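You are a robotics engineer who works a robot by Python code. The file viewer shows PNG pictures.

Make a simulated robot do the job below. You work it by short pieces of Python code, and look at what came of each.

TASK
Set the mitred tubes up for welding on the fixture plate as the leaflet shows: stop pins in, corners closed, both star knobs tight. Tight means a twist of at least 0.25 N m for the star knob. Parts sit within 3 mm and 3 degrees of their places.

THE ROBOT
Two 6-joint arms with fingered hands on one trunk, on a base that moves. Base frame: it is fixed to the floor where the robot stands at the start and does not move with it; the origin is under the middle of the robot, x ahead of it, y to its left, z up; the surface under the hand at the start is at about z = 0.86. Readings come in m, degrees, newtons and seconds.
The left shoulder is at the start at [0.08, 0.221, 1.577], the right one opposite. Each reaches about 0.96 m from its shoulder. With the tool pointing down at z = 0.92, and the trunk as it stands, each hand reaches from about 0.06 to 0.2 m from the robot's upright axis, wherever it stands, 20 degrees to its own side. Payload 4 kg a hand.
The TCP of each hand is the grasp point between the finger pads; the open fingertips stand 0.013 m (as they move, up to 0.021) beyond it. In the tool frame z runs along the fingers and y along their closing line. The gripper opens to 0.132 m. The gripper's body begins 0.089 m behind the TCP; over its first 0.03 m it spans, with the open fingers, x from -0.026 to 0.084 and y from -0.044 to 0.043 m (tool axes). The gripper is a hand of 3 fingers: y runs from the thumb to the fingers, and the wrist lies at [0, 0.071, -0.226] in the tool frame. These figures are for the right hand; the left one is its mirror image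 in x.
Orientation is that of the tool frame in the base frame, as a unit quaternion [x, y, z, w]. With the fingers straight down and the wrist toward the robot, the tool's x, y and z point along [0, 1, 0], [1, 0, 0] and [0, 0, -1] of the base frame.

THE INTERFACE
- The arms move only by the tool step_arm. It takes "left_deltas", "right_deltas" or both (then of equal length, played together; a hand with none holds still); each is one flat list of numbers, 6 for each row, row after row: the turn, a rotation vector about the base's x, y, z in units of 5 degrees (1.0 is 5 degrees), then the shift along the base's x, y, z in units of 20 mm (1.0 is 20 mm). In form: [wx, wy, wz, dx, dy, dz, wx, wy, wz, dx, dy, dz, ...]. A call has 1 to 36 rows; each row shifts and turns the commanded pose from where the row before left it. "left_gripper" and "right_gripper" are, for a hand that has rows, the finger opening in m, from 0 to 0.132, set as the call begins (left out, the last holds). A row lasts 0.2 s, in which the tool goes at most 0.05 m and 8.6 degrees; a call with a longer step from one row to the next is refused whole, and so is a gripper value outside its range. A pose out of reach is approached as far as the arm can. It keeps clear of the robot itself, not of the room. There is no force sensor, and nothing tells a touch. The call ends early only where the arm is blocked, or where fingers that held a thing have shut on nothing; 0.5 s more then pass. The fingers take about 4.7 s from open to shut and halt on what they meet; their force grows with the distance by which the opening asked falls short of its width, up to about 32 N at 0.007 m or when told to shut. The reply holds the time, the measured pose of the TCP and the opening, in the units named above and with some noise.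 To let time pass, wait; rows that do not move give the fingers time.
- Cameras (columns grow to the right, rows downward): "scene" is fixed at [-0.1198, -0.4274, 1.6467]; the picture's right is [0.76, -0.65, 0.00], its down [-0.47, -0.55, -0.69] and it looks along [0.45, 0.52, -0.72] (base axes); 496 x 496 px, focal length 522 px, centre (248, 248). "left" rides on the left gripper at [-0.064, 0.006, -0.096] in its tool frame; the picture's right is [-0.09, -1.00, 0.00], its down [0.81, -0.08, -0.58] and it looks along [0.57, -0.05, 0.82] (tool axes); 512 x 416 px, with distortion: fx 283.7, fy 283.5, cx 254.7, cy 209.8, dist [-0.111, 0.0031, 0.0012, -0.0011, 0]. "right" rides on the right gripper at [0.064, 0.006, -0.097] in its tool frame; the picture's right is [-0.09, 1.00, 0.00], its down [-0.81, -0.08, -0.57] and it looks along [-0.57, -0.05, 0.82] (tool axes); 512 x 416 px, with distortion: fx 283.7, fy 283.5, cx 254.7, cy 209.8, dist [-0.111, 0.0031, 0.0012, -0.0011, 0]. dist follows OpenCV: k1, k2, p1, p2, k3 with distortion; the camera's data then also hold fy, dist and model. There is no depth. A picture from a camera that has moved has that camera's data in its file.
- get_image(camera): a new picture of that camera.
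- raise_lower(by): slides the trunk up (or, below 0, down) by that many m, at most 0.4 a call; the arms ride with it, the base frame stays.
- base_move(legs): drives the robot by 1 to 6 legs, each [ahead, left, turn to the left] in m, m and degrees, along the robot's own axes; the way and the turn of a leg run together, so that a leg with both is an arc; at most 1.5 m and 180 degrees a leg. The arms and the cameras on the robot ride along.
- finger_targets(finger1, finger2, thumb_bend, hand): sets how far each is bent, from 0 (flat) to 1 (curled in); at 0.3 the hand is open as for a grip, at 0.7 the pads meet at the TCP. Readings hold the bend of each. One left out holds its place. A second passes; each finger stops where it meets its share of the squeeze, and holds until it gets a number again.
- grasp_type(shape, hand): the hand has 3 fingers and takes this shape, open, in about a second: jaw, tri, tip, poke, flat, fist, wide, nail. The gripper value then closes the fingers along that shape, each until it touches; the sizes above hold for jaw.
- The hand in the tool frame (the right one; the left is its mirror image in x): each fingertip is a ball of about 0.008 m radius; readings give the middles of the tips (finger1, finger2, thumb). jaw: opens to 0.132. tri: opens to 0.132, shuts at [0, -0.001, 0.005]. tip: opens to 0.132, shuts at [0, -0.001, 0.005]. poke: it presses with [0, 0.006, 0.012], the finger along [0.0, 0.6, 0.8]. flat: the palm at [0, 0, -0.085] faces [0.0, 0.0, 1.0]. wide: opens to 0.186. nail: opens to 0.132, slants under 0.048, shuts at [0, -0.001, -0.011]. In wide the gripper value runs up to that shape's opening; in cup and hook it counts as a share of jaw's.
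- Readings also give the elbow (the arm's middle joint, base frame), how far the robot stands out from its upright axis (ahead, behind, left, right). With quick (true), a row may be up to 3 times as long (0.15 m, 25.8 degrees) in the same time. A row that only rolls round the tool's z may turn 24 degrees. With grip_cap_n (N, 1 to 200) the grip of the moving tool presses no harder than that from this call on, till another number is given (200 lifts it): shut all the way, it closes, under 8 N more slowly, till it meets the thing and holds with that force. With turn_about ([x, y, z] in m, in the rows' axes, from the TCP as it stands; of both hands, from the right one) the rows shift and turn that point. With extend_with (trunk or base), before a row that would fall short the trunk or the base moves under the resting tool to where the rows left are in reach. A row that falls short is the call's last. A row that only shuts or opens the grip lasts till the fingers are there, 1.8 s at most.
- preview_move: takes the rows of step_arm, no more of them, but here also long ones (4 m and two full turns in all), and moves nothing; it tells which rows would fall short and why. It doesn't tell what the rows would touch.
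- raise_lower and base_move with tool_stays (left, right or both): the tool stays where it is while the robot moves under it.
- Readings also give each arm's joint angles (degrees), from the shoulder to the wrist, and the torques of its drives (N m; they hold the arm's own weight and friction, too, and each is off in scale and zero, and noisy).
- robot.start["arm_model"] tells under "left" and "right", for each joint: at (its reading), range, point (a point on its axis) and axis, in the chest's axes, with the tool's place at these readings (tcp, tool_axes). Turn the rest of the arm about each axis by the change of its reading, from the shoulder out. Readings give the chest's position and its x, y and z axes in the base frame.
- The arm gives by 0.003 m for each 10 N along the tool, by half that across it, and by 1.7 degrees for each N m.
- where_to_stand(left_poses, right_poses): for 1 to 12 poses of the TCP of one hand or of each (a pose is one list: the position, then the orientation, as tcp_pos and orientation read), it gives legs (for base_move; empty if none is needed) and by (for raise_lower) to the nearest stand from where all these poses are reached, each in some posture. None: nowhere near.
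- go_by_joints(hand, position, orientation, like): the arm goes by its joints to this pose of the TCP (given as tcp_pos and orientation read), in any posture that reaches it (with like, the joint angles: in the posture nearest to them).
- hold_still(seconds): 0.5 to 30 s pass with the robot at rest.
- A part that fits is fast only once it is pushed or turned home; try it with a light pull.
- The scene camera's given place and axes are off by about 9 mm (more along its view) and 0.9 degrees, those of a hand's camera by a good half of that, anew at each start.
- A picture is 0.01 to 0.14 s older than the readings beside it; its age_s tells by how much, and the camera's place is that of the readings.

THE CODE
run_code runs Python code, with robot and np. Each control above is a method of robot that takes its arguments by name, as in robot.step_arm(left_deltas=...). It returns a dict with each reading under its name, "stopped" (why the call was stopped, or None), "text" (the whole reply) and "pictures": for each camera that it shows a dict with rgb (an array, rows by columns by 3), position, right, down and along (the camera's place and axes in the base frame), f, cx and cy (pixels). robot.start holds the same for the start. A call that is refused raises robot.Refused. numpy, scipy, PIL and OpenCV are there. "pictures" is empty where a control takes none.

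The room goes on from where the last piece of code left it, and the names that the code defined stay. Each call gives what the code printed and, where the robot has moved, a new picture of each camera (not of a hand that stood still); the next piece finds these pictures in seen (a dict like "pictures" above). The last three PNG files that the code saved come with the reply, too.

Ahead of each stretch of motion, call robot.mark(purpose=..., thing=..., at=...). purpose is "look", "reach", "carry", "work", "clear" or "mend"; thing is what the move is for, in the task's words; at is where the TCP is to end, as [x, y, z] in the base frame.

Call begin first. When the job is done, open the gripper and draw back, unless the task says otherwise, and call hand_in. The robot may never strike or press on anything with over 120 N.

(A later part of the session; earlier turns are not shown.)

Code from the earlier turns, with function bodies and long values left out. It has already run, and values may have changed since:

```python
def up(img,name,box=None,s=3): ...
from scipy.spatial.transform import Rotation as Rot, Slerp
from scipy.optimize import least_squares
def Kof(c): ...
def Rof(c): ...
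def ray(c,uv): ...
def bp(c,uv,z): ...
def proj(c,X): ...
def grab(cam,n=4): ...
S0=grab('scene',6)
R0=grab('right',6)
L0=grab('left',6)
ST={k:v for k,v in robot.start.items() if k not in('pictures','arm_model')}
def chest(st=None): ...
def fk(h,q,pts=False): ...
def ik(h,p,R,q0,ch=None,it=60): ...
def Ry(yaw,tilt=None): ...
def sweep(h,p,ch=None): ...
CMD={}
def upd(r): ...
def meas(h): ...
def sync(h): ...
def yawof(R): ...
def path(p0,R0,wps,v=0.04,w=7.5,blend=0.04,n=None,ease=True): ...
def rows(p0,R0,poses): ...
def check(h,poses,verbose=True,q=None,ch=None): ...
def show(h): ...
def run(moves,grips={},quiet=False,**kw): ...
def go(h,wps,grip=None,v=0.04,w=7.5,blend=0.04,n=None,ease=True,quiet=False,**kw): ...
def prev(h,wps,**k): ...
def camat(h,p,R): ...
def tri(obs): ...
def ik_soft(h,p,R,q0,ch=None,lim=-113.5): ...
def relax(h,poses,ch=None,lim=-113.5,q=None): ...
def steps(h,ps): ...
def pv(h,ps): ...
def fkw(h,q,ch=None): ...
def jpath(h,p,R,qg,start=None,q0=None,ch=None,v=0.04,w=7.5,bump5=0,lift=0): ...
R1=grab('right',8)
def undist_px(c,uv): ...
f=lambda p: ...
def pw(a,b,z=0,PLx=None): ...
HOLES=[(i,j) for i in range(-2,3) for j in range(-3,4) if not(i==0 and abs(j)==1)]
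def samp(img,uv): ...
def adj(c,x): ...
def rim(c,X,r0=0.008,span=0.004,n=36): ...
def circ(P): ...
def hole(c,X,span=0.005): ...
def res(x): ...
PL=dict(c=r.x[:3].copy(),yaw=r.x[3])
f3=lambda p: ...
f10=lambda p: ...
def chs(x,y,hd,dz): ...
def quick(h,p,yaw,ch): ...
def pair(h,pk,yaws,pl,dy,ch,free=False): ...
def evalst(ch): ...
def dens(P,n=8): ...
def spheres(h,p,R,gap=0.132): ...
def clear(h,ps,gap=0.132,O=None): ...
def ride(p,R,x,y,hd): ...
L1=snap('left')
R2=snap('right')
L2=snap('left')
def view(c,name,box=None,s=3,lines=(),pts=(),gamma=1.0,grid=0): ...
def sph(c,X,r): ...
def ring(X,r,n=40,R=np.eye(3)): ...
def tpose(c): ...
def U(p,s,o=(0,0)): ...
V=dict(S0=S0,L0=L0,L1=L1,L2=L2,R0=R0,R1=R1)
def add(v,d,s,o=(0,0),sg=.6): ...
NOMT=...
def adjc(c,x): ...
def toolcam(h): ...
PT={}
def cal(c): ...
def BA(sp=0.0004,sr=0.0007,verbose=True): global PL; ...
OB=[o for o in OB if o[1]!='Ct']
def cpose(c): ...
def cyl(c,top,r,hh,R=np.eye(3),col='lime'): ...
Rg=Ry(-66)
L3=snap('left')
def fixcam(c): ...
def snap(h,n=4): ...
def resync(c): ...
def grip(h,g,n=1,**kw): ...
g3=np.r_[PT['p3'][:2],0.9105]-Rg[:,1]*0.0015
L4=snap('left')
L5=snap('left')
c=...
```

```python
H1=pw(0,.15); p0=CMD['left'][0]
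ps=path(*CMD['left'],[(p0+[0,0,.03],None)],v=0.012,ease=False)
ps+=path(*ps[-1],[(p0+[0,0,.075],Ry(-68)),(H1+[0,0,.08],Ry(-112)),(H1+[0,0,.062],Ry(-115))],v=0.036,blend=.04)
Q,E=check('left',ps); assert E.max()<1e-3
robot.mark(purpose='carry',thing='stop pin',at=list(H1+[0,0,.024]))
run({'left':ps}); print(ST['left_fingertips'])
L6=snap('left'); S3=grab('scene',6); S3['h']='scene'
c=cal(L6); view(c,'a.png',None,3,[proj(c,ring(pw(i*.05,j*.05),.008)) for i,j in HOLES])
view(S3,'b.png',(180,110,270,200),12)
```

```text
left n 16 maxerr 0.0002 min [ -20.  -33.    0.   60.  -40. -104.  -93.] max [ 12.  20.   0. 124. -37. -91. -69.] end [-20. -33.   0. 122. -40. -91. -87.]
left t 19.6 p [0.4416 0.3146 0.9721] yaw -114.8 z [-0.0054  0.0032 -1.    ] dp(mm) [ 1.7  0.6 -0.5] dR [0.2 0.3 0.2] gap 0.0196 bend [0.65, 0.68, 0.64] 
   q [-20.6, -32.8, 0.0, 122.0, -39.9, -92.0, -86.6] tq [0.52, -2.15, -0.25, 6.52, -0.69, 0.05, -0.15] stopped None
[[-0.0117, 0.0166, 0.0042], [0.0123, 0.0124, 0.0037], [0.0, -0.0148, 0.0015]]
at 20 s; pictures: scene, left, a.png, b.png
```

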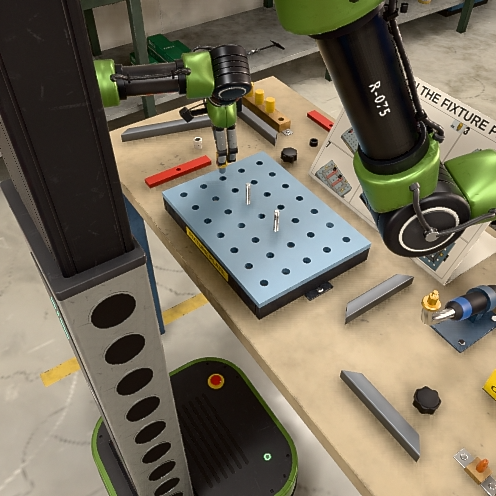

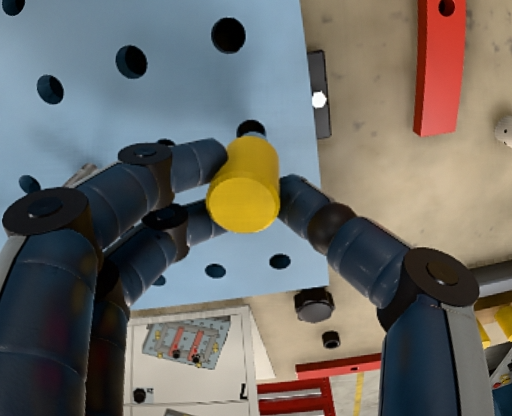

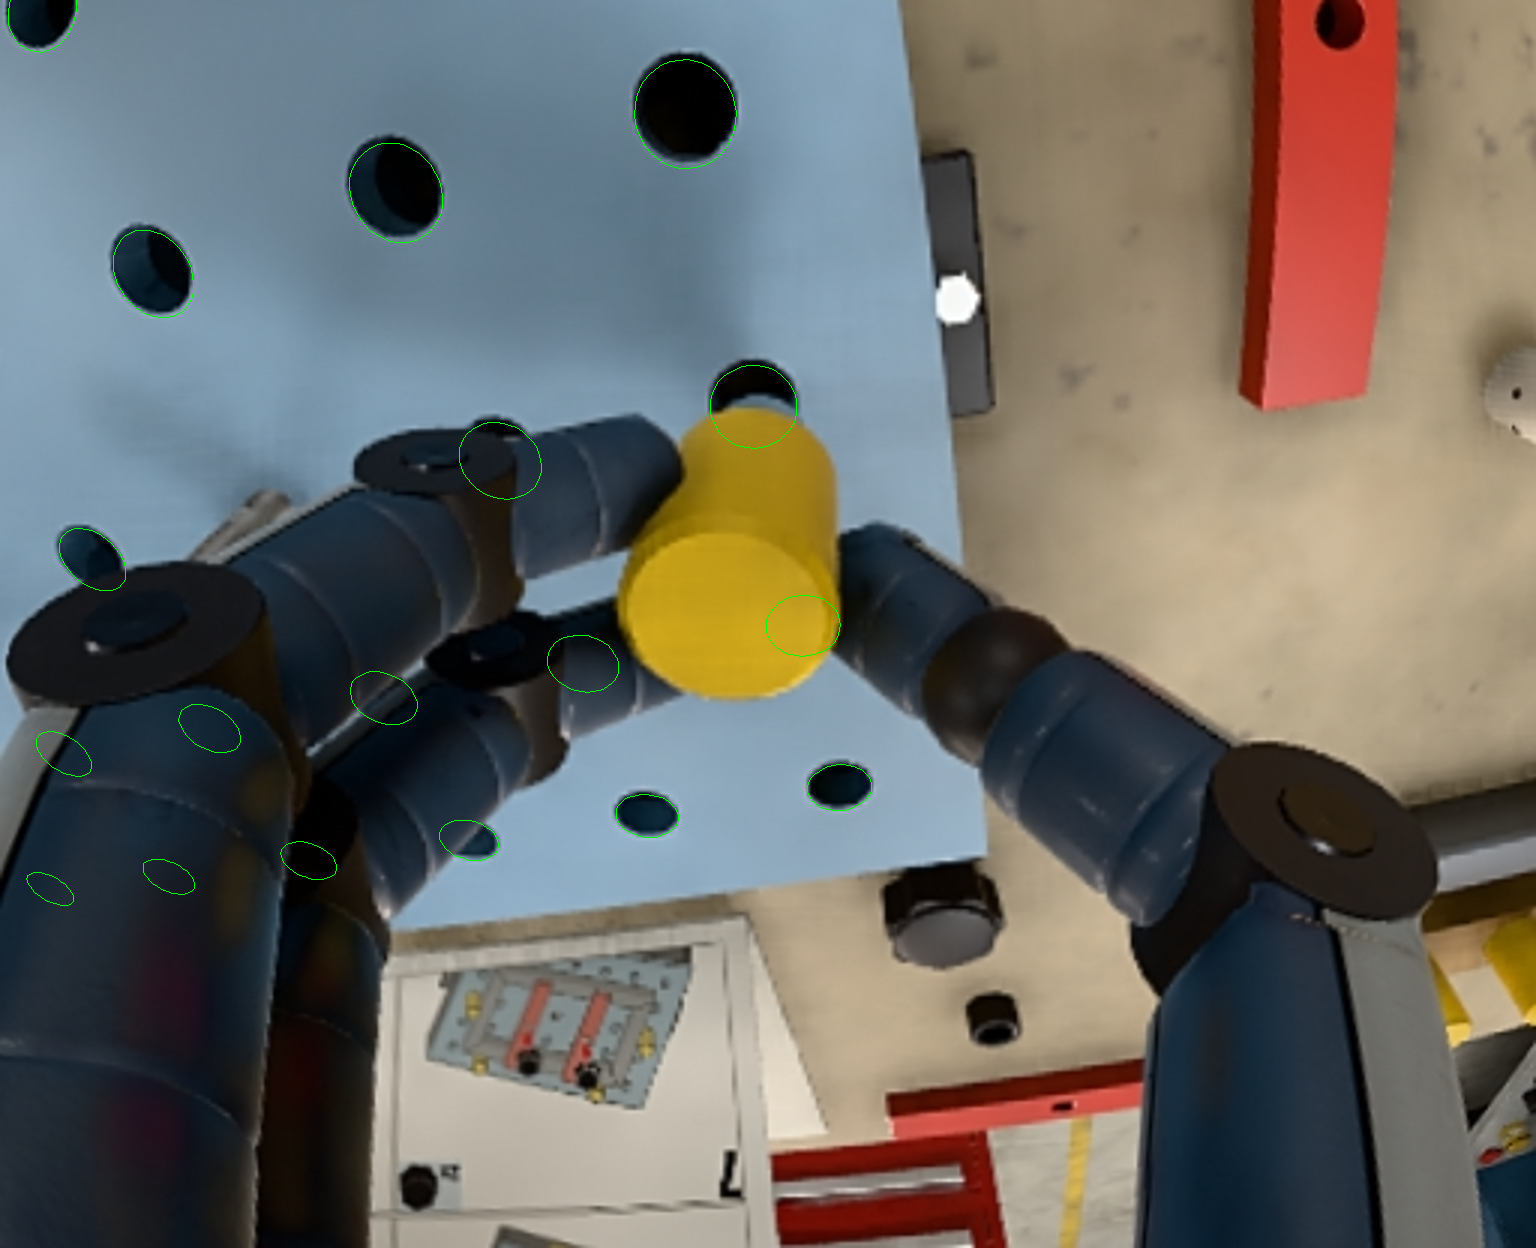

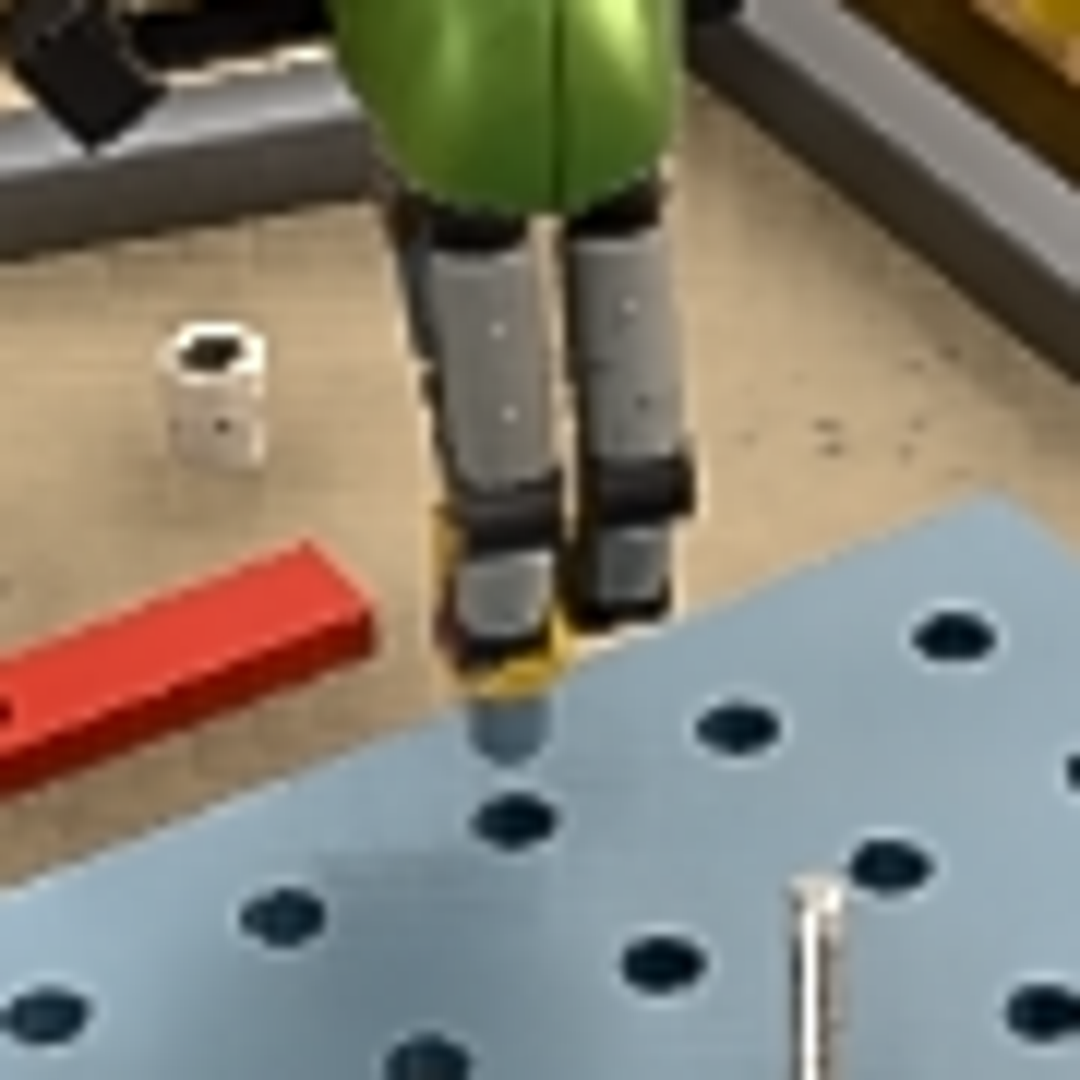

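```python
from scipy.spatial import ConvexHull
def holes_in(cc):
    c=cal(cc); o={}
    for ij in HOLES:
        X=pw(ij[0]*.05,ij[1]*.05); r=hole(c,X)
        if r is not None and np.linalg.norm(r[1]-X)<.004 and r[3]<.25 and abs(r[2]-.008)<.0006: o[ij]=r
    return o
def addview(name,cc):
    V[name]=cc; o=holes_in(cc)
    for ij,r in o.items(): OB.append((name,ij,r[0],.25))
    print(name,{ij:(np.round((r[1]-pw(ij[0]*.05,ij[1]*.05))[:2]*1e3,1).tolist(),round(r[2]*1e3,2)) for ij,r in o.items()})
def pnp(cc,verbose=True):
    c=cal(cc); o=holes_in(cc)
    if not o: print('no holes'); return c
    X=[pw(i*.05,j*.05) for i,j in o]; u=np.array([r[0] for r in o.values()])
    s=least_squares(lambda x:np.r_[(proj(adj(c,x),X)-u).ravel()/.25,x[:3]/.0007,x[3:]/.002],np.zeros(6),loss='soft_l1',x_scale=1e-3)
    if verbose: print('pnp',len(o),np.round(s.x*1e3,1),'rms px %.2f'%(np.sqrt(np.mean(s.fun[:-6]**2))*.25))
    d=adj(c,s.x); p,R=cc['tool']; dR=Rot.from_rotvec(s.x[3:]).as_matrix(); d['tool']=(d['position']+dR@(p-c['position']),dR@R); return d
V['L4']=L4; add('L4',dict(p3=(477,420),bolt=(275,38)),4,(130,100),.5)
addview('L6',L6); BA(sp=0.00035,sr=0.001)
def ycontour(c,u0):
    im=c['rgb'].astype(float); y=(im[...,0]+im[...,1])/2-im[...,2]; s=y/((im[...,0]+im[...,1])/2+25)
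    th=np.linspace(0,2*np.pi,120,endpoint=False); rr=np.arange(8,75,.25); out=[]
    for t in th:
        uv=u0+np.outer(rr,[np.cos(t),np.sin(t)]); v=samp(y,uv); sv=samp(s,uv)
        k=np.where((sv<0.33)|(v<50))[0]
        if not len(k) or k[0]<14 or k[0]>len(rr)-14: continue
        k=k[0]; col=samp(im,uv[k-12:k+13]); a,b=col[:3].mean(0),col[-3:].mean(0); w=(col-b)@(a-b)/((a-b)@(a-b))
        i=np.where(w<.5)[0][0]
        if i==0: continue
        f=(w[i-1]-.5)/(w[i-1]-w[i]); out.append(uv[k-13+i]*(1-f)+uv[k-12+i]*f)
    return np.array(out)
def hulld(uv,pts):
    E=ConvexHull(uv).equations; return (pts@E[:,:2].T+E[:,2]).max(1)
PINH=0.034;PINR=0.0125
def pinpts(b,R,Hh=None,r=None):
    Hh=Hh or PINH; r=r or PINR; z=R[:,2]
    return np.vstack([ring(b,r,48,R),ring(b+z*(Hh-.0015),r,48,R),ring(b+z*Hh,r-.0015,48,R)])
c=cal(L4); pts=ycontour(c,proj(c,PT['p3']-[0,0,.015])); print(len(pts))
s=least_squares(lambda x:hulld(proj(c,pinpts(x[:3],np.eye(3),x[3])),pts),np.r_[PT['p3']-[0,0,.034],.034],loss='cauchy',f_scale=.5,x_scale=1e-3); print(s.x,np.median(np.abs(s.fun)),PT['p3'],PT['blk'])
view(c,'a.png',(190,110,320,250),7,[proj(c,pinpts(s.x[:3],np.eye(3),s.x[3]))],pts)
```

```text
L6 {(-1, 1): ([-1.1, 0.1], np.float64(8.03)), (-1, 2): ([-1.1, 0.2], np.float64(8.06)), (-1, 3): ([-1.1, 0.3], np.float64(8.02)), (2, 2): ([-1.2, 0.2], np.float64(7.94)), (2, 3): ([-1.1, 0.2], np.float64(7.9))}
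cost 51.82982713631078 PL {'c': array([0.4211, 0.1655, 0.9102]), 'yaw': np.float64(-7.096434290665458)} [0.0004 0.0004 0.0014 0.0755]
scene [-0.0126 -0.0041  0.0047 -0.0021  0.0059  0.0042] sd [0.0017 0.0016 0.0016 0.0012 0.0014 0.0013]
left [ 0.0016  0.0022  0.0109 -0.0006  0.0021 -0.0075] sd [0.0004 0.0008 0.0012 0.0017 0.0019 0.0017]
right [ 0.0019 -0.002   0.0111 -0.0017  0.008  -0.0014] sd [0.0006 0.0009 0.0012 0.0032 0.0028 0.0021]
tips [-0.0007  0.001 ] [ 0.2 -0.8  0.2  0.1 -0.3  0.9  0.8 -0.8 -0.2 -0.1  0.   0.8]
S0 57 rms 0.36 max 2.83 
L0 2 rms 0.17 max 0.29 [ 0. -0.  0.  0. -0. -0.]
L1 20 rms 0.29 max 0.94 [-0.1 -0.2 -0.3  0.2 -0.3  0.1]
L2 14 rms 0.36 max 0.92 [-0.1 -0.1  0.2  0.2 -0.3 -0.8]
R0 10 rms 0.13 max 0.31 [-0.3 -0.1 -0.   0.2 -0.6  0. ]
R1 6 rms 0.25 max 0.41 [ 0.2  0.1  0.1 -0.3  0.7 -0. ]
L3 6 rms 0.50 max 1.05 [ 0.1  0.2 -0.1 -0.2  0.3  0.3]
L4 2 rms 0.21 max 0.30 [ 0.  -0.2 -0.1  0.2  0.1  0.2]
L6 5 rms 0.05 max 0.10 [ 0.1  0.3  0.2 -0.5  0.2 -0. ]
112
[0.7316 0.4295 0.8813 0.0388] 0.1782850843471664 [0.7311 0.4294 0.9192] [0.7105 0.4131 0.8858]
at 20 s; pictures: a.png
```

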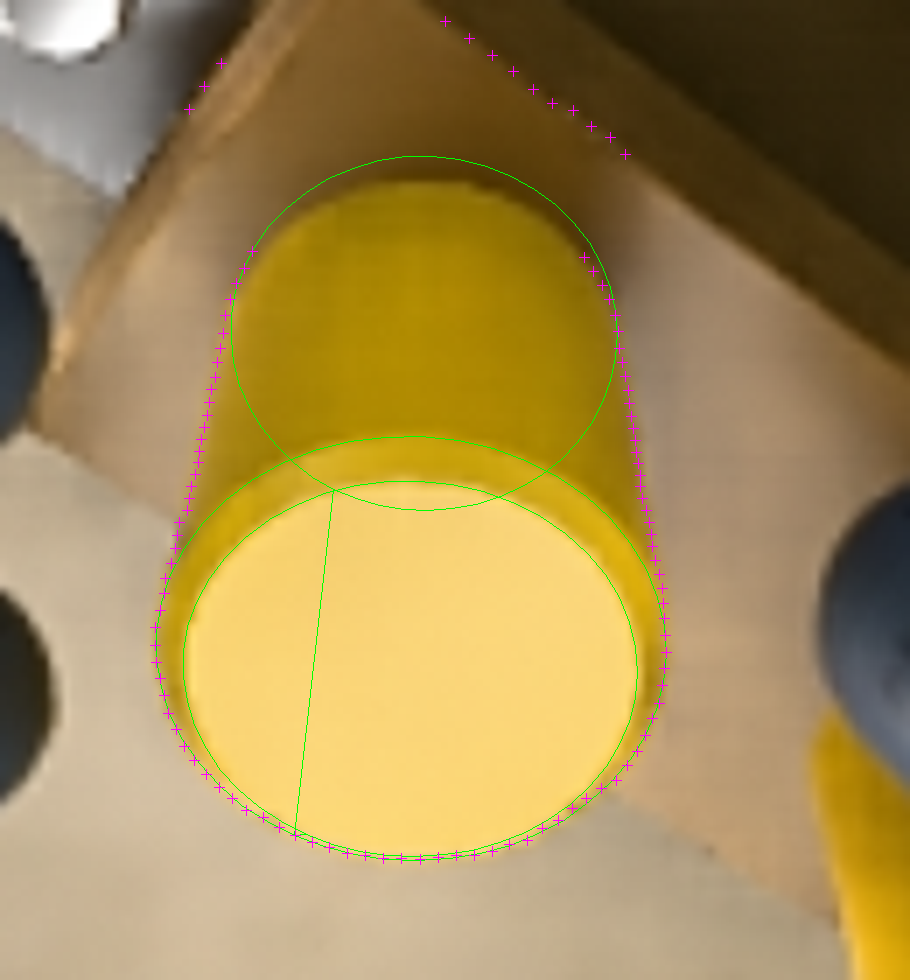

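```python
PINH=0.0343
def fitpin(c,name=None,Hole=None):
    p,R=c['tool']; b0=p+R@[-.002,.001,.024]
    pts=ycontour(c,proj(c,p+R@[-.002,.001,.004]))
    RR=lambda x:Rot.from_rotvec([x[3],x[4],0]).as_matrix()
    x=np.r_[b0,0,0]
    for fs in (2,.4): 
        s=least_squares(lambda x:hulld(proj(c,pinpts(x[:3],RR(x))),pts),x,loss='cauchy',f_scale=fs,x_scale=[1e-3]*3+[.02]*2); x=s.x
    Rp=RR(x); b=x[:3]
    print('pin base',b,'axis',Rp[:,2],'in tool',np.round(R.T@(b-p)*1e3,1),np.round(np.degrees(R.T@Rp[:,2])[:2],1),'med %.2f'%np.median(np.abs(s.fun)))
    if Hole is not None: print('  tip-hole',np.round((b-Rp[:,2]*.02-Hole)*1e3,1),'base-hole',np.round((b-Hole)*1e3,1))
    if name: view(c,name,(190,105,320,250),7,[proj(c,pinpts(b,Rp)),(proj(c,ring(b-Rp[:,2]*.016,.0077)),'red'),(proj(c,ring(b-Rp[:,2]*.022,.005)),'red')]+([(proj(c,ring(Hole,.008)),'cyan')] if Hole is not None else []))
    return b,Rp
H1=pw(0,.15); c=pnp(L6); b,Rp=fitpin(c,'a.png',H1)
cs=cal(S3); view(cs,'b.png',(205,145,240,190),24,[proj(cs,pinpts(b,Rp)),(proj(cs,ring(b-Rp[:,2]*.016,.0077)),'red'),(proj(cs,ring(b-Rp[:,2]*.022,.005)),'red'),(proj(cs,ring(H1,.008)),'cyan')])
```

```text
pnp 5 [ 0.4 -0.  -0.   0.1 -0.5  0.1] rms px 0.05
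pin base [0.4392 0.3146 0.949 ] axis [-0.0359 -0.0493  0.9981] in tool [-2.6  1.2 23.3] [-1.   3.4] med 0.24
  tip-hole [ 0.2  1.2 18.8] base-hole [-0.5  0.2 38.7]
at 20 s; pictures: a.png, b.png
```

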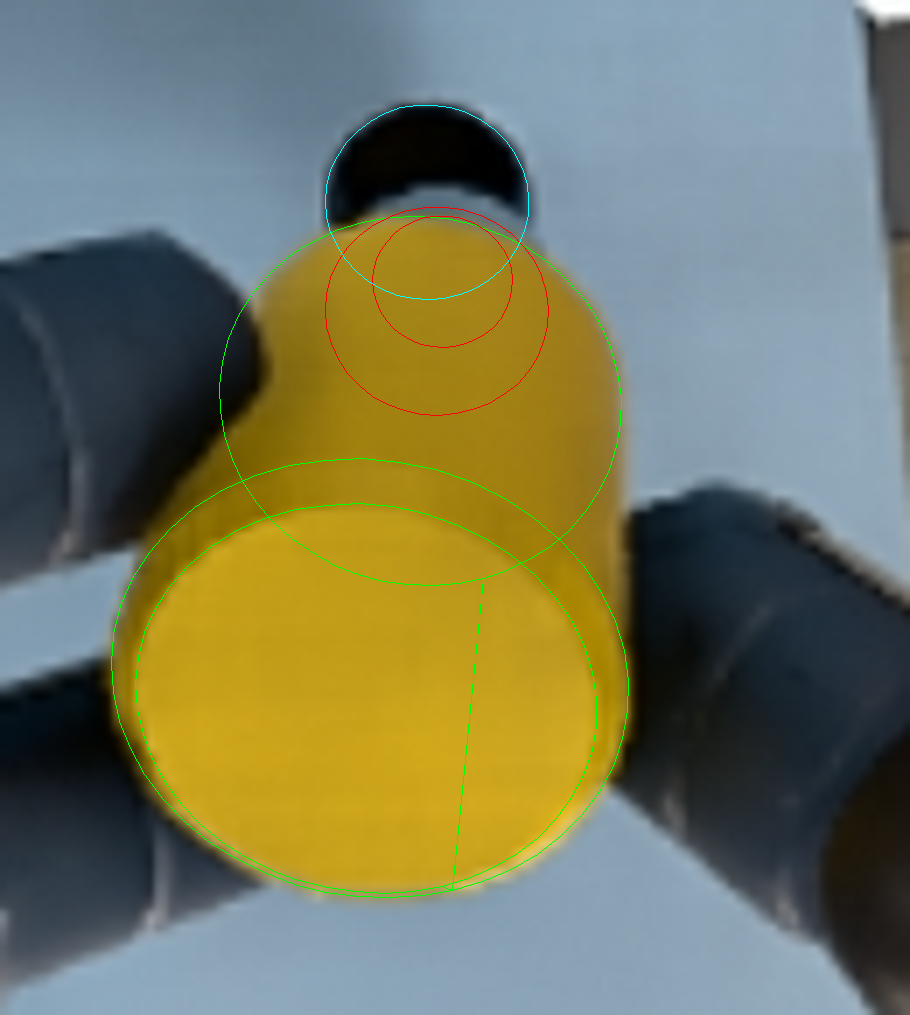

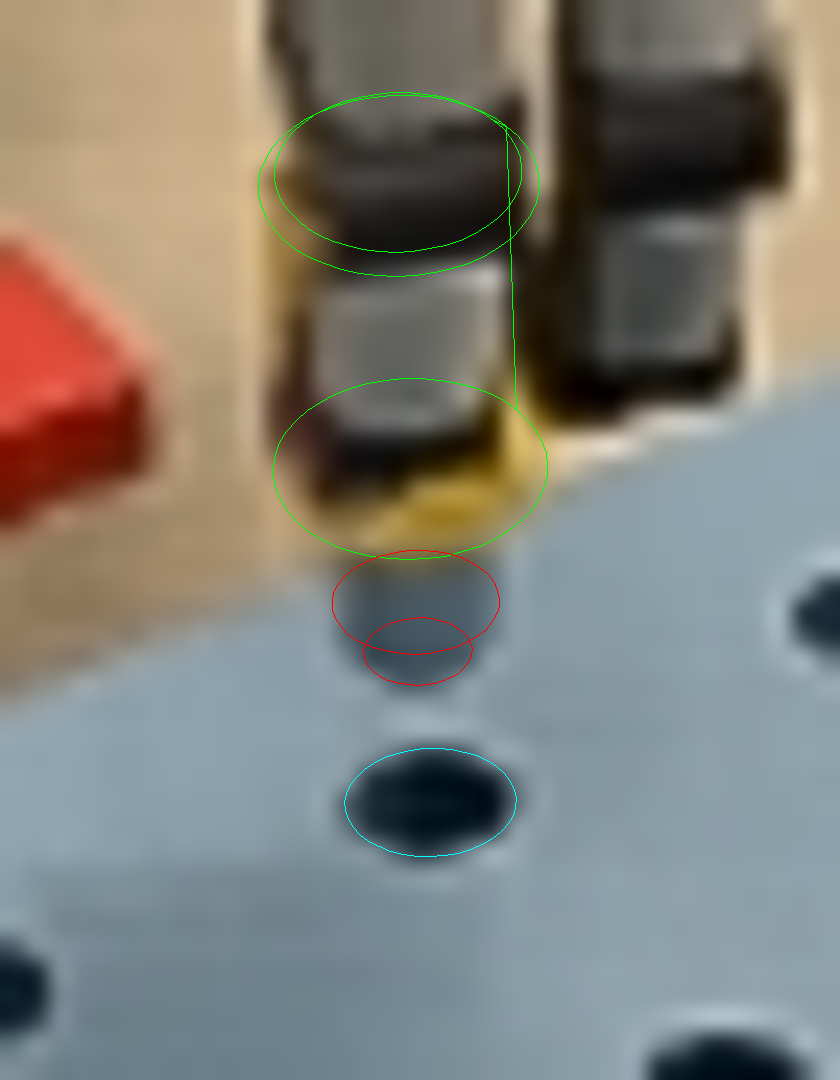

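```python
def objmove(c,b,Rp,bt,Rt=np.eye(3)):
    p,R=c['tool']; D=Rt@Rp.T; return bt+D@(p-b),D@R
resync(c)
go('left',[objmove(c,b,Rp,H1+[0,0,.0255])],v=0.007,w=2)
L7=snap('left'); c=pnp(L7); b,Rp=fitpin(c,'a.png',H1)
```

```text
left t 20.7 p [0.4441 0.3149 0.9582] yaw -114.8 z [-0.035  -0.0476 -0.9983] dp(mm) [ 0.6 -0.5 -0.6] dR [-0.1 -0.3  0. ] gap 0.0196 bend [0.65, 0.68, 0.64] 
   q [-15.6, -32.3, 0.0, 120.0, -36.7, -88.0, -89.9] tq [0.64, -0.95, -0.02, 6.38, -0.78, 0.02, -0.21] stopped None
pnp 4 [-0.7  0.7  0.5  0.7 -0.2 -0.3] rms px 0.06
pin base [0.4397 0.3148 0.9356] axis [ 0.0027 -0.0013  1.    ] in tool [-2.7  1.  23.3] [-0.5  3.3] med 0.28
  tip-hole [-0.   0.4  5.4] base-hole [ 0.   0.4 25.4]
at 21 s; pictures: scene, left, a.png
```

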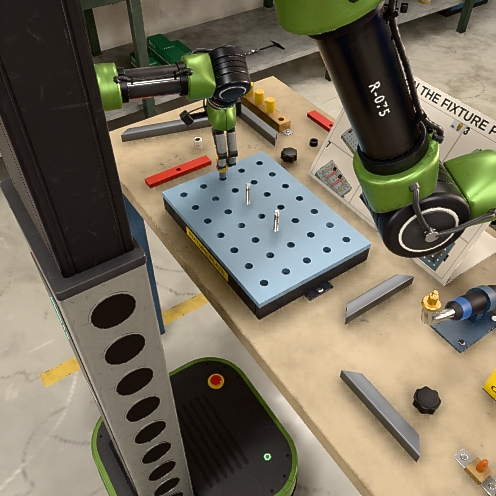

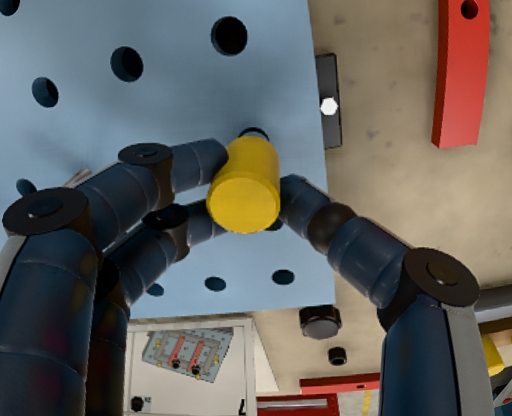

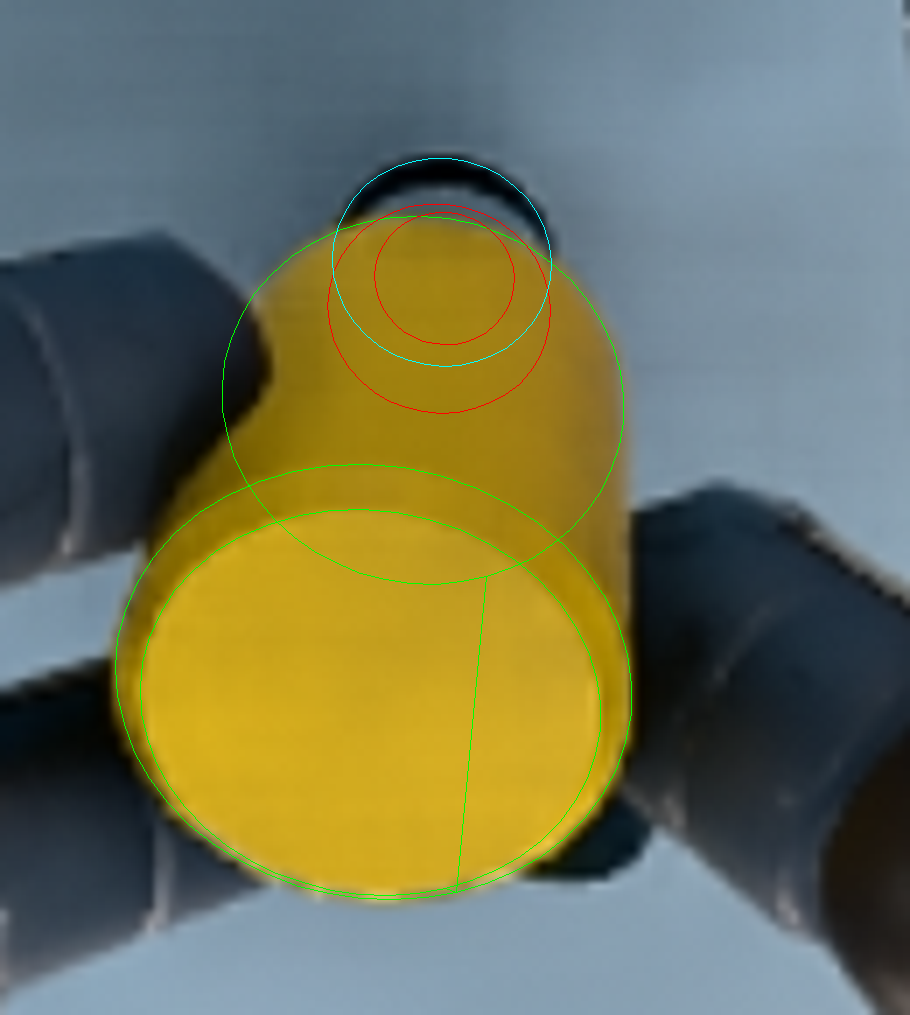

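```python
resync(c); pt,Rt=objmove(c,b,np.eye(3),H1+[0,0,-.0015])
go('left',[(pt,None)],v=0.006)
L8=snap('left'); c=pnp(L8); b,Rp=fitpin(c,'a.png',H1); print(ST['left_fingertips'])
```

```text
left t 22.4 p [0.4436 0.3153 0.932 ] yaw -114.9 z [-0.0347 -0.0456 -0.9984] dp(mm) [0.3 0.  0.1] dR [ 0.1 -0.  -0.1] gap 0.0204 bend [0.65, 0.68, 0.64] 
   q [-16.3, -31.5, 0.0, 115.2, -36.9, -85.1, -87.0] tq [-0.02, -2.3, -0.29, 5.79, 0.05, 0.04, -0.11] stopped None
pnp 5 [-0.7 -0.6  0.9 -0.1  0.3  0.2] rms px 0.07
pin base [0.4394 0.3141 0.9098] axis [-0.0005 -0.0054  1.    ] in tool [-2.7  0.7 23.2] [-0.6  3.5] med 0.16
  tip-hole [ -0.2  -0.2 -20.4] base-hole [-0.2 -0.3 -0.4]
[[-0.0117, 0.0166, 0.0042], [0.0124, 0.0127, 0.0044], [0.0, -0.0148, 0.0015]]
at 22 s; pictures: scene, left, a.png
```

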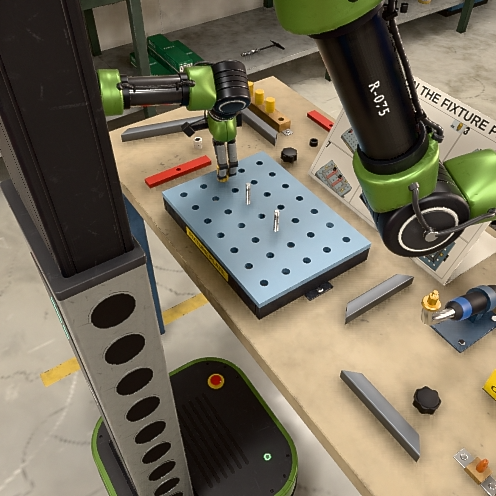

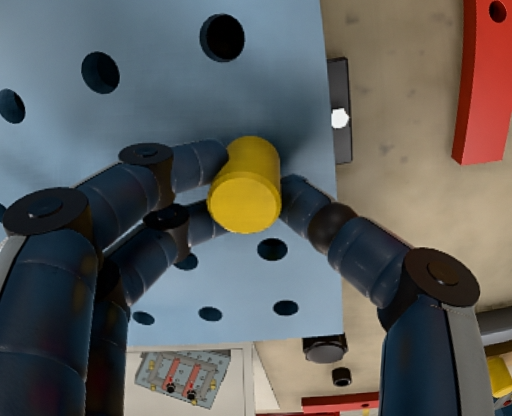

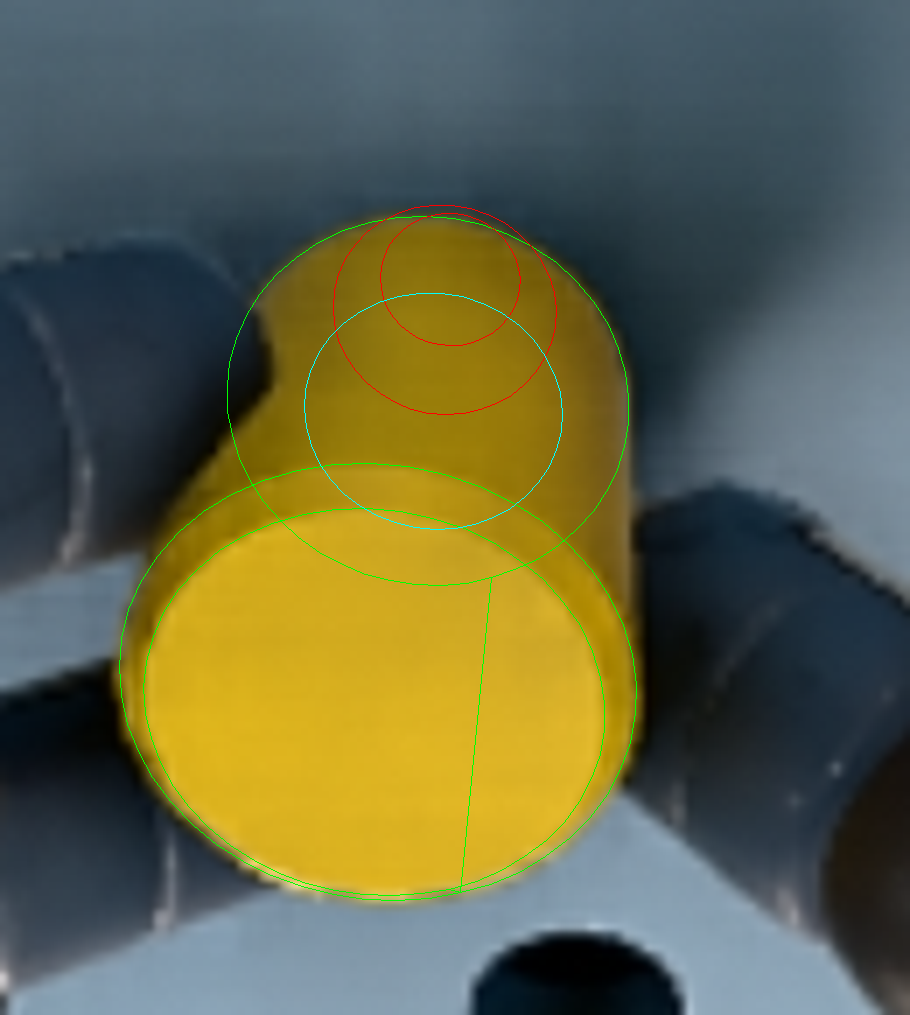

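```python
robot.mark(purpose='work',thing='stop pin',at=list(CMD['left'][0]-[0,0,.003]))
go('left',[(CMD['left'][0]-[0,0,.003],None)],v=0.002)
L9=snap('left'); c=pnp(L9); b,Rp=fitpin(c,None,H1); print(ST['left_fingertips'])
```

```text
left t 23.1 p [0.443  0.3153 0.9328] yaw -114.8 z [-0.035  -0.0476 -0.9983] dp(mm) [-0.3  0.   3.9] dR [-0.  0.  0.] gap 0.0203 bend [0.65, 0.69, 0.64] 
   q [-15.9, -31.3, 0.0, 115.0, -36.9, -84.9, -87.2] tq [0.78, -0.99, 0.09, 3.39, 0.25, 0.57, 0.14] stopped None
pnp 5 [ 0.1 -0.6 -0.3  0.8  0.3 -0.2] rms px 0.09
pin base [0.4395 0.3141 0.9097] axis [0.0031 0.0021 1.    ] in tool [-2.9  0.8 22.8] [-0.6  3.1] med 0.16
  tip-hole [ -0.2  -0.3 -20.6] base-hole [-0.1 -0.3 -0.6]
[[-0.0117, 0.0166, 0.0042], [0.0118, 0.0118, 0.0033], [0.0, -0.0148, 0.0015]]
at 23 s; pictures: scene
```

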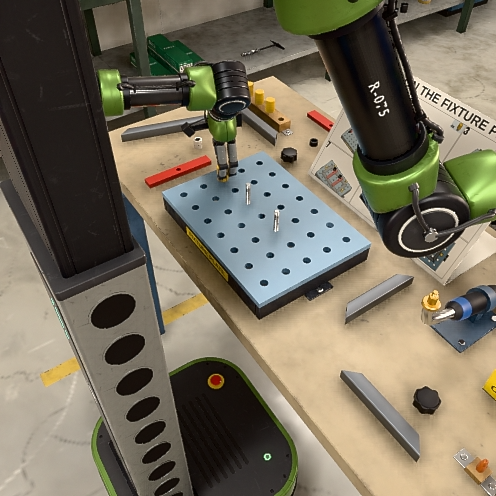

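```python
Rg=Ry(-66)
def gp(k): return np.r_[PT[k][:2]+[.0005,0],0.9105]-Rg[:,1]*0.0012
def release_to_pin(k):
    p0=CMD['left'][0]
    robot.mark(purpose='clear',thing='stop pin',at=list(p0+[0,0,.05]))
    grip('left',0.042,quiet=True)
    g=gp(k)
    robot.mark(purpose='reach',thing='stop pin',at=list(g))
    ps=path(*CMD['left'],[(np.r_[p0[:2],0.995],None),(g+[-.01,-.005,.07],Ry(-68)),(g+[0,0,.026],Rg)],v=0.04,blend=.025)
    Q,E=check('left',ps); assert E.max()<1e-3
    run({'left':ps})
    cc=snap('left'); c=cal(cc); view(c,'a.png',(170,100,350,250),6,cyl(c,PT[k]-[0,0,.001],.0125,.033)); return cc
L10=release_to_pin('p2')
def pintop(cc,k):
    c=cal(cc); u0=proj(c,PT[k]); pts=ycontour(c,u0); pts=pts[np.linalg.norm(pts-u0,axis=1)<45]
    s=least_squares(lambda x:hulld(proj(c,pinpts(np.r_[x,0.9201-PINH],np.eye(3))),pts),PT[k][:2],loss='cauchy',f_scale=1,x_scale=1e-3); print(k,s.x,PT[k],np.median(np.abs(s.fun))); return s.x
xy=pintop(L10,'p2')
```

```text
tips [[-0.0114, 0.0292, 0.0057], [0.0123, 0.0278, 0.0055], [-0.0003, -0.0291, 0.0043]]
left n 13 maxerr 0.0 min [-15. -32.   0.  59. -40. -99. -99.] max [ 18.  23.   0. 124. -37. -86. -74.] end [ 18.  23.   0.  59. -38. -93. -74.]
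left t 27.4 p [0.7374 0.4784 0.9369] yaw -66.2 z [-0.0063  0.0007 -1.    ] dp(mm) [-0.2 -1.5  0.4] dR [ 0.   0.4 -0.2] gap 0.0414 bend [0.57, 0.57, 0.57] 
   q [17.4, 21.6, 0.0, 61.4, -38.6, -93.8, -74.4] tq [0.16, 14.46, -0.16, 5.83, -0.69, -0.1, -0.09] stopped None
p2 [0.7377 0.479 ] [0.7376 0.4788 0.9184] 0.49671885008751104
at 27 s; pictures: scene, left, a.png
```

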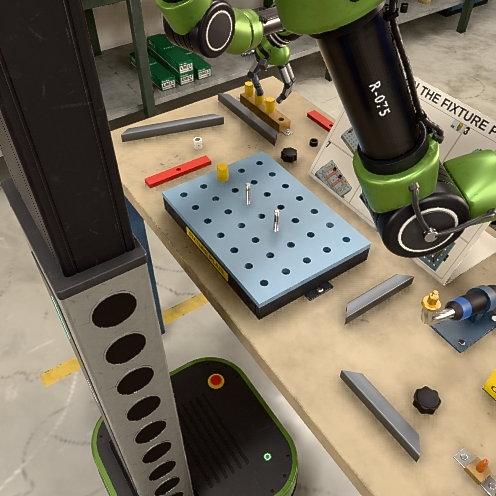

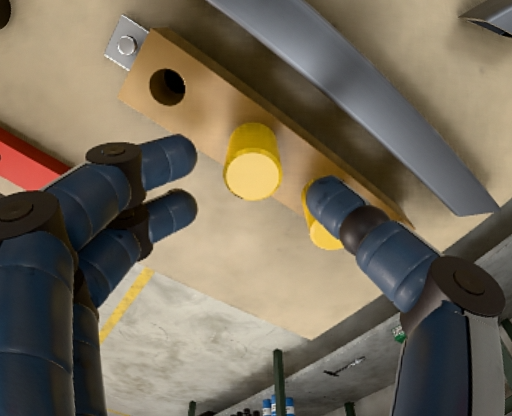

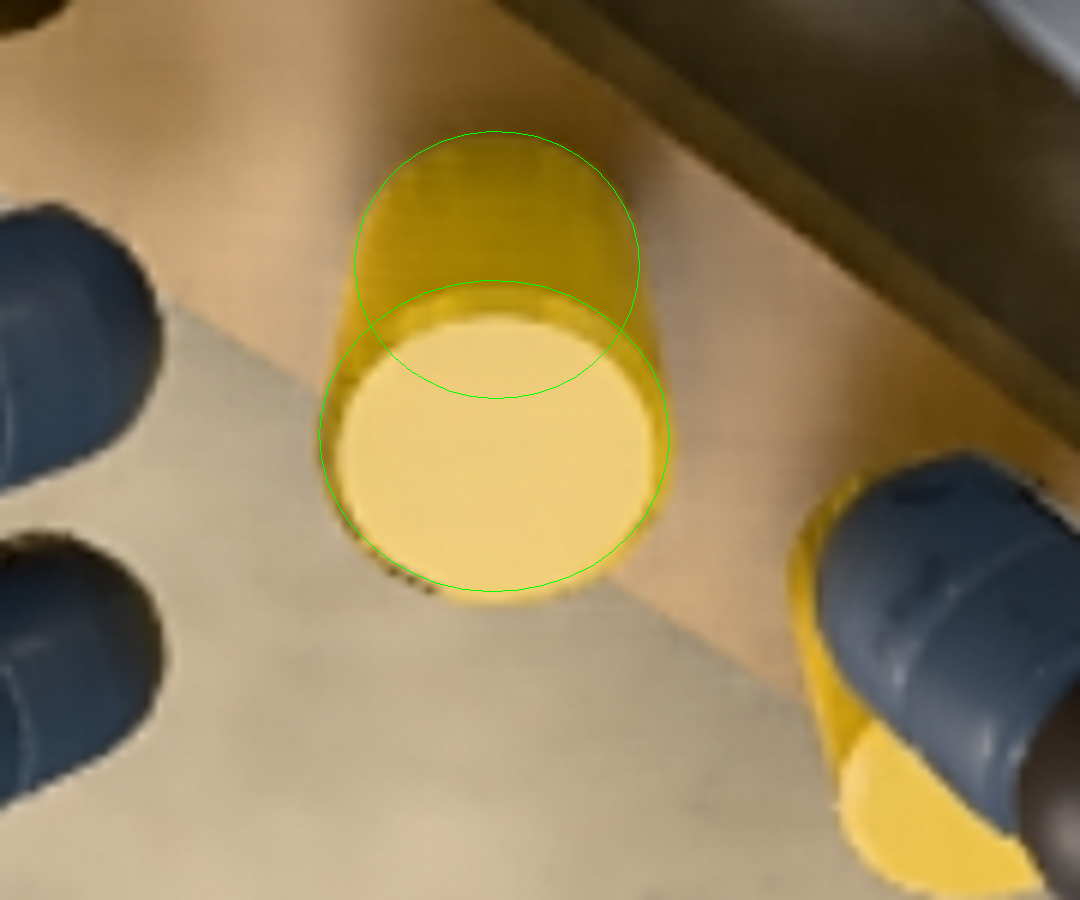

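```python
def take_pin(cc,xy):
    resync(cc); g=np.r_[xy,0.9105]-Rg[:,1]*0.0012-[.0007,.0003,0]
    go('left',[(g,Rg)],v=0.012); grip('left',0.0,quiet=True); print(ST['left_finger_gap'])
take_pin(L10,xy)
def carry_pin_path(Hh,yaw,hi=.10):
    p0=CMD['left'][0]
    ps=path(*CMD['left'],[(p0+[0,0,.03],None)],v=0.012,ease=False)
    ps+=path(*ps[-1],[(p0+[0,0,.08],Ry(-68)),(Hh+[0,0,hi],Ry(yaw)),(Hh+[0,0,.062],Ry(yaw))],v=0.04,blend=.04)
    return ps
H2=pw(0,-.15)
for yaw in (-128,-135,-145):
    ps=carry_pin_path(H2,yaw,.09); pv('left',ps)
print([np.round(p,3).tolist() for p,R in ps], pw(0,-.05))
cs=cal(S0); print(bp(cs,f3((829,692)),PL['c'][2]),[ (proj(cs,pw(0,-.05,z))+.5)*3 for z in (.05,.055,.06)])
```

```text
left t 28.6 p [0.7366 0.48   0.9101] yaw -65.8 z [ 0.0008 -0.0039 -1.    ] dp(mm) [ 0.1  0.2 -0.4] dR [-0.2 -0.   0.2] gap 0.0414 bend [0.57, 0.57, 0.57] 
   q [17.7, 22.7, 0.0, 55.2, -38.1, -89.6, -71.0] tq [0.21, 15.59, -0.12, 5.01, -0.65, -0.14, -0.1] stopped None
   tips [[-0.0127, 0.0135, 0.0061], [0.0117, 0.0157, 0.0051], [0.0, -0.0155, 0.003]]
0.0171
left n 21 maxerr 0.0298 min [ -67.   -9.    0.   56.  -40. -115.  -86.] max [ 18.  23.   0. 109. -35. -91. -63.] end [ -67.   -0.    0.   96.  -35. -115.  -63.]
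max step (np.float64(4.158294130250933), np.float64(0.03957369483086786))
left hand would fall short: row 16, 17, 18, 19 (row 16: joint 5 at its end (1 is at the shoulder); short by 0.043 m and 4.0 degrees; no clear posture reaches the last pose from here; it does with the base -0.071 m ahead and 0.071 to the left; it does with the tool turned by [-9.0, -12.0, 0.0] degrees about the base axes; with extend_with the robot looks for a place from which the rows are in reach)
left fingertips at the last pose, as now bent (base frame): [[0.386, 0.013, 0.967], [0.403, -0.003, 0.967], [0.414, 0.03, 0.969]]
left n 21 maxerr 0.0103 min [ -68.  -10.    0.   56.  -40. -115.  -87.] max [ 18.  23.   0. 110. -37. -91. -69.] end [ -68.   -1.    0.   97.  -37. -114.  -69.]
max step (np.float64(4.643428445446881), np.float64(0.03957369483086786))
left hand would fall short: row 17, 18 (row 17: joint 5 at its end (1 is at the shoulder); short by 0.02 m and 2.0 degrees; another posture of the arm reaches the last pose; with extend_with the robot looks for a place from which the rows are in reach)
left fingertips at the last pose, as now bent (base frame): [[0.385, 0.015, 0.967], [0.401, -0.003, 0.967], [0.415, 0.028, 0.969]]
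left n 21 maxerr 0.0001 min [ -69.  -11.    0.   56.  -41. -112.  -90.] max [ 18.  23.   0. 111. -38. -91. -72.] end [ -69.   -3.    0.   99.  -39. -108.  -77.]
max step (np.float64(5.336477467155372), np.float64(0.03957369483086786))
every row is in reach
left fingertips at the last pose, as now bent (base frame): [[0.385, 0.019, 0.967], [0.398, -0.002, 0.967], [0.417, 0.026, 0.969]]
[[0.736, 0.48, 0.92], [0.736, 0.48, 0.93], [0.736, 0.48, 0.94], [0.736, 0.48, 0.96], [0.729, 0.469, 0.986], [0.71, 0.443, 0.991], [0.687, 0.411, 0.992], [0.664, 0.379, 0.993], [0.641, 0.347, 0.993], [0.618, 0.315, 0.994], [0.594, 0.283, 0.995], [0.571, 0.251, 0.995], [0.548, 0.219, 0.996], [0.525, 0.187, 0.997], [0.502, 0.154, 0.997], [0.479, 0.122, 0.998], [0.456, 0.09, 0.999], [0.433, 0.058, 0.999], [0.412, 0.03, 0.998], [0.403, 0.017, 0.984], [0.403, 0.017, 0.972]] [0.415  0.1159 0.9102]
[0.4146 0.1135 0.9102] [array([830.5221, 635.3025]), array([830.8357, 629.5751]), array([831.1515, 623.8067])]
at 30 s; pictures: scene, left
```

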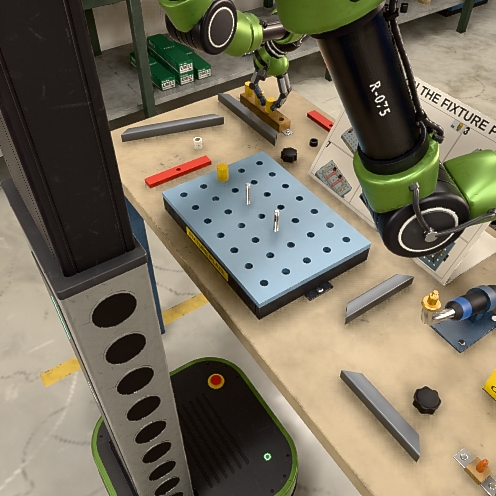

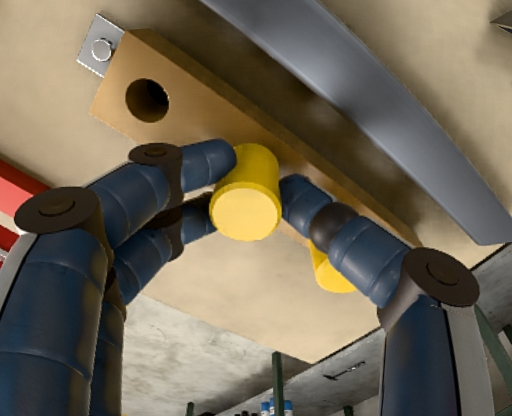

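```python
robot.mark(purpose='carry',thing='stop pin',at=list(H2+[0,0,.023]))
run({'left':ps}); print(ST['left_fingertips'])
L11=snap('left'); c=pnp(L11); b,Rp=fitpin(c,'a.png',H2)
```

```text
left t 34.7 p [0.4026 0.0161 0.9712] yaw -144.8 z [-0.0062  0.001  -1.    ] dp(mm) [-0.  -0.6 -1. ] dR [0.1 0.4 0.2] gap 0.0171 bend [0.66, 0.66, 0.65] 
   q [-69.1, -2.6, 0.0, 98.5, -38.7, -108.8, -76.2] tq [0.75, 7.61, 0.21, 6.27, -0.63, -0.1, -0.07] stopped None
[[-0.0127, 0.0135, 0.0061], [0.0126, 0.0158, 0.0045], [0.0, -0.0155, 0.003]]
pnp 6 [-0.8 -0.1  0.2 -0.2 -0.8 -0.7] rms px 0.08
pin base [0.4015 0.0145 0.9483] axis [-0.0423 -0.0155  0.999 ] in tool [ 1.   1.  23.3] [-0.9  2.7] med 0.43
  tip-hole [-0.3 -1.8 18.1] base-hole [-1.1 -2.1 38. ]
at 35 s; pictures: scene, left, a.png
```

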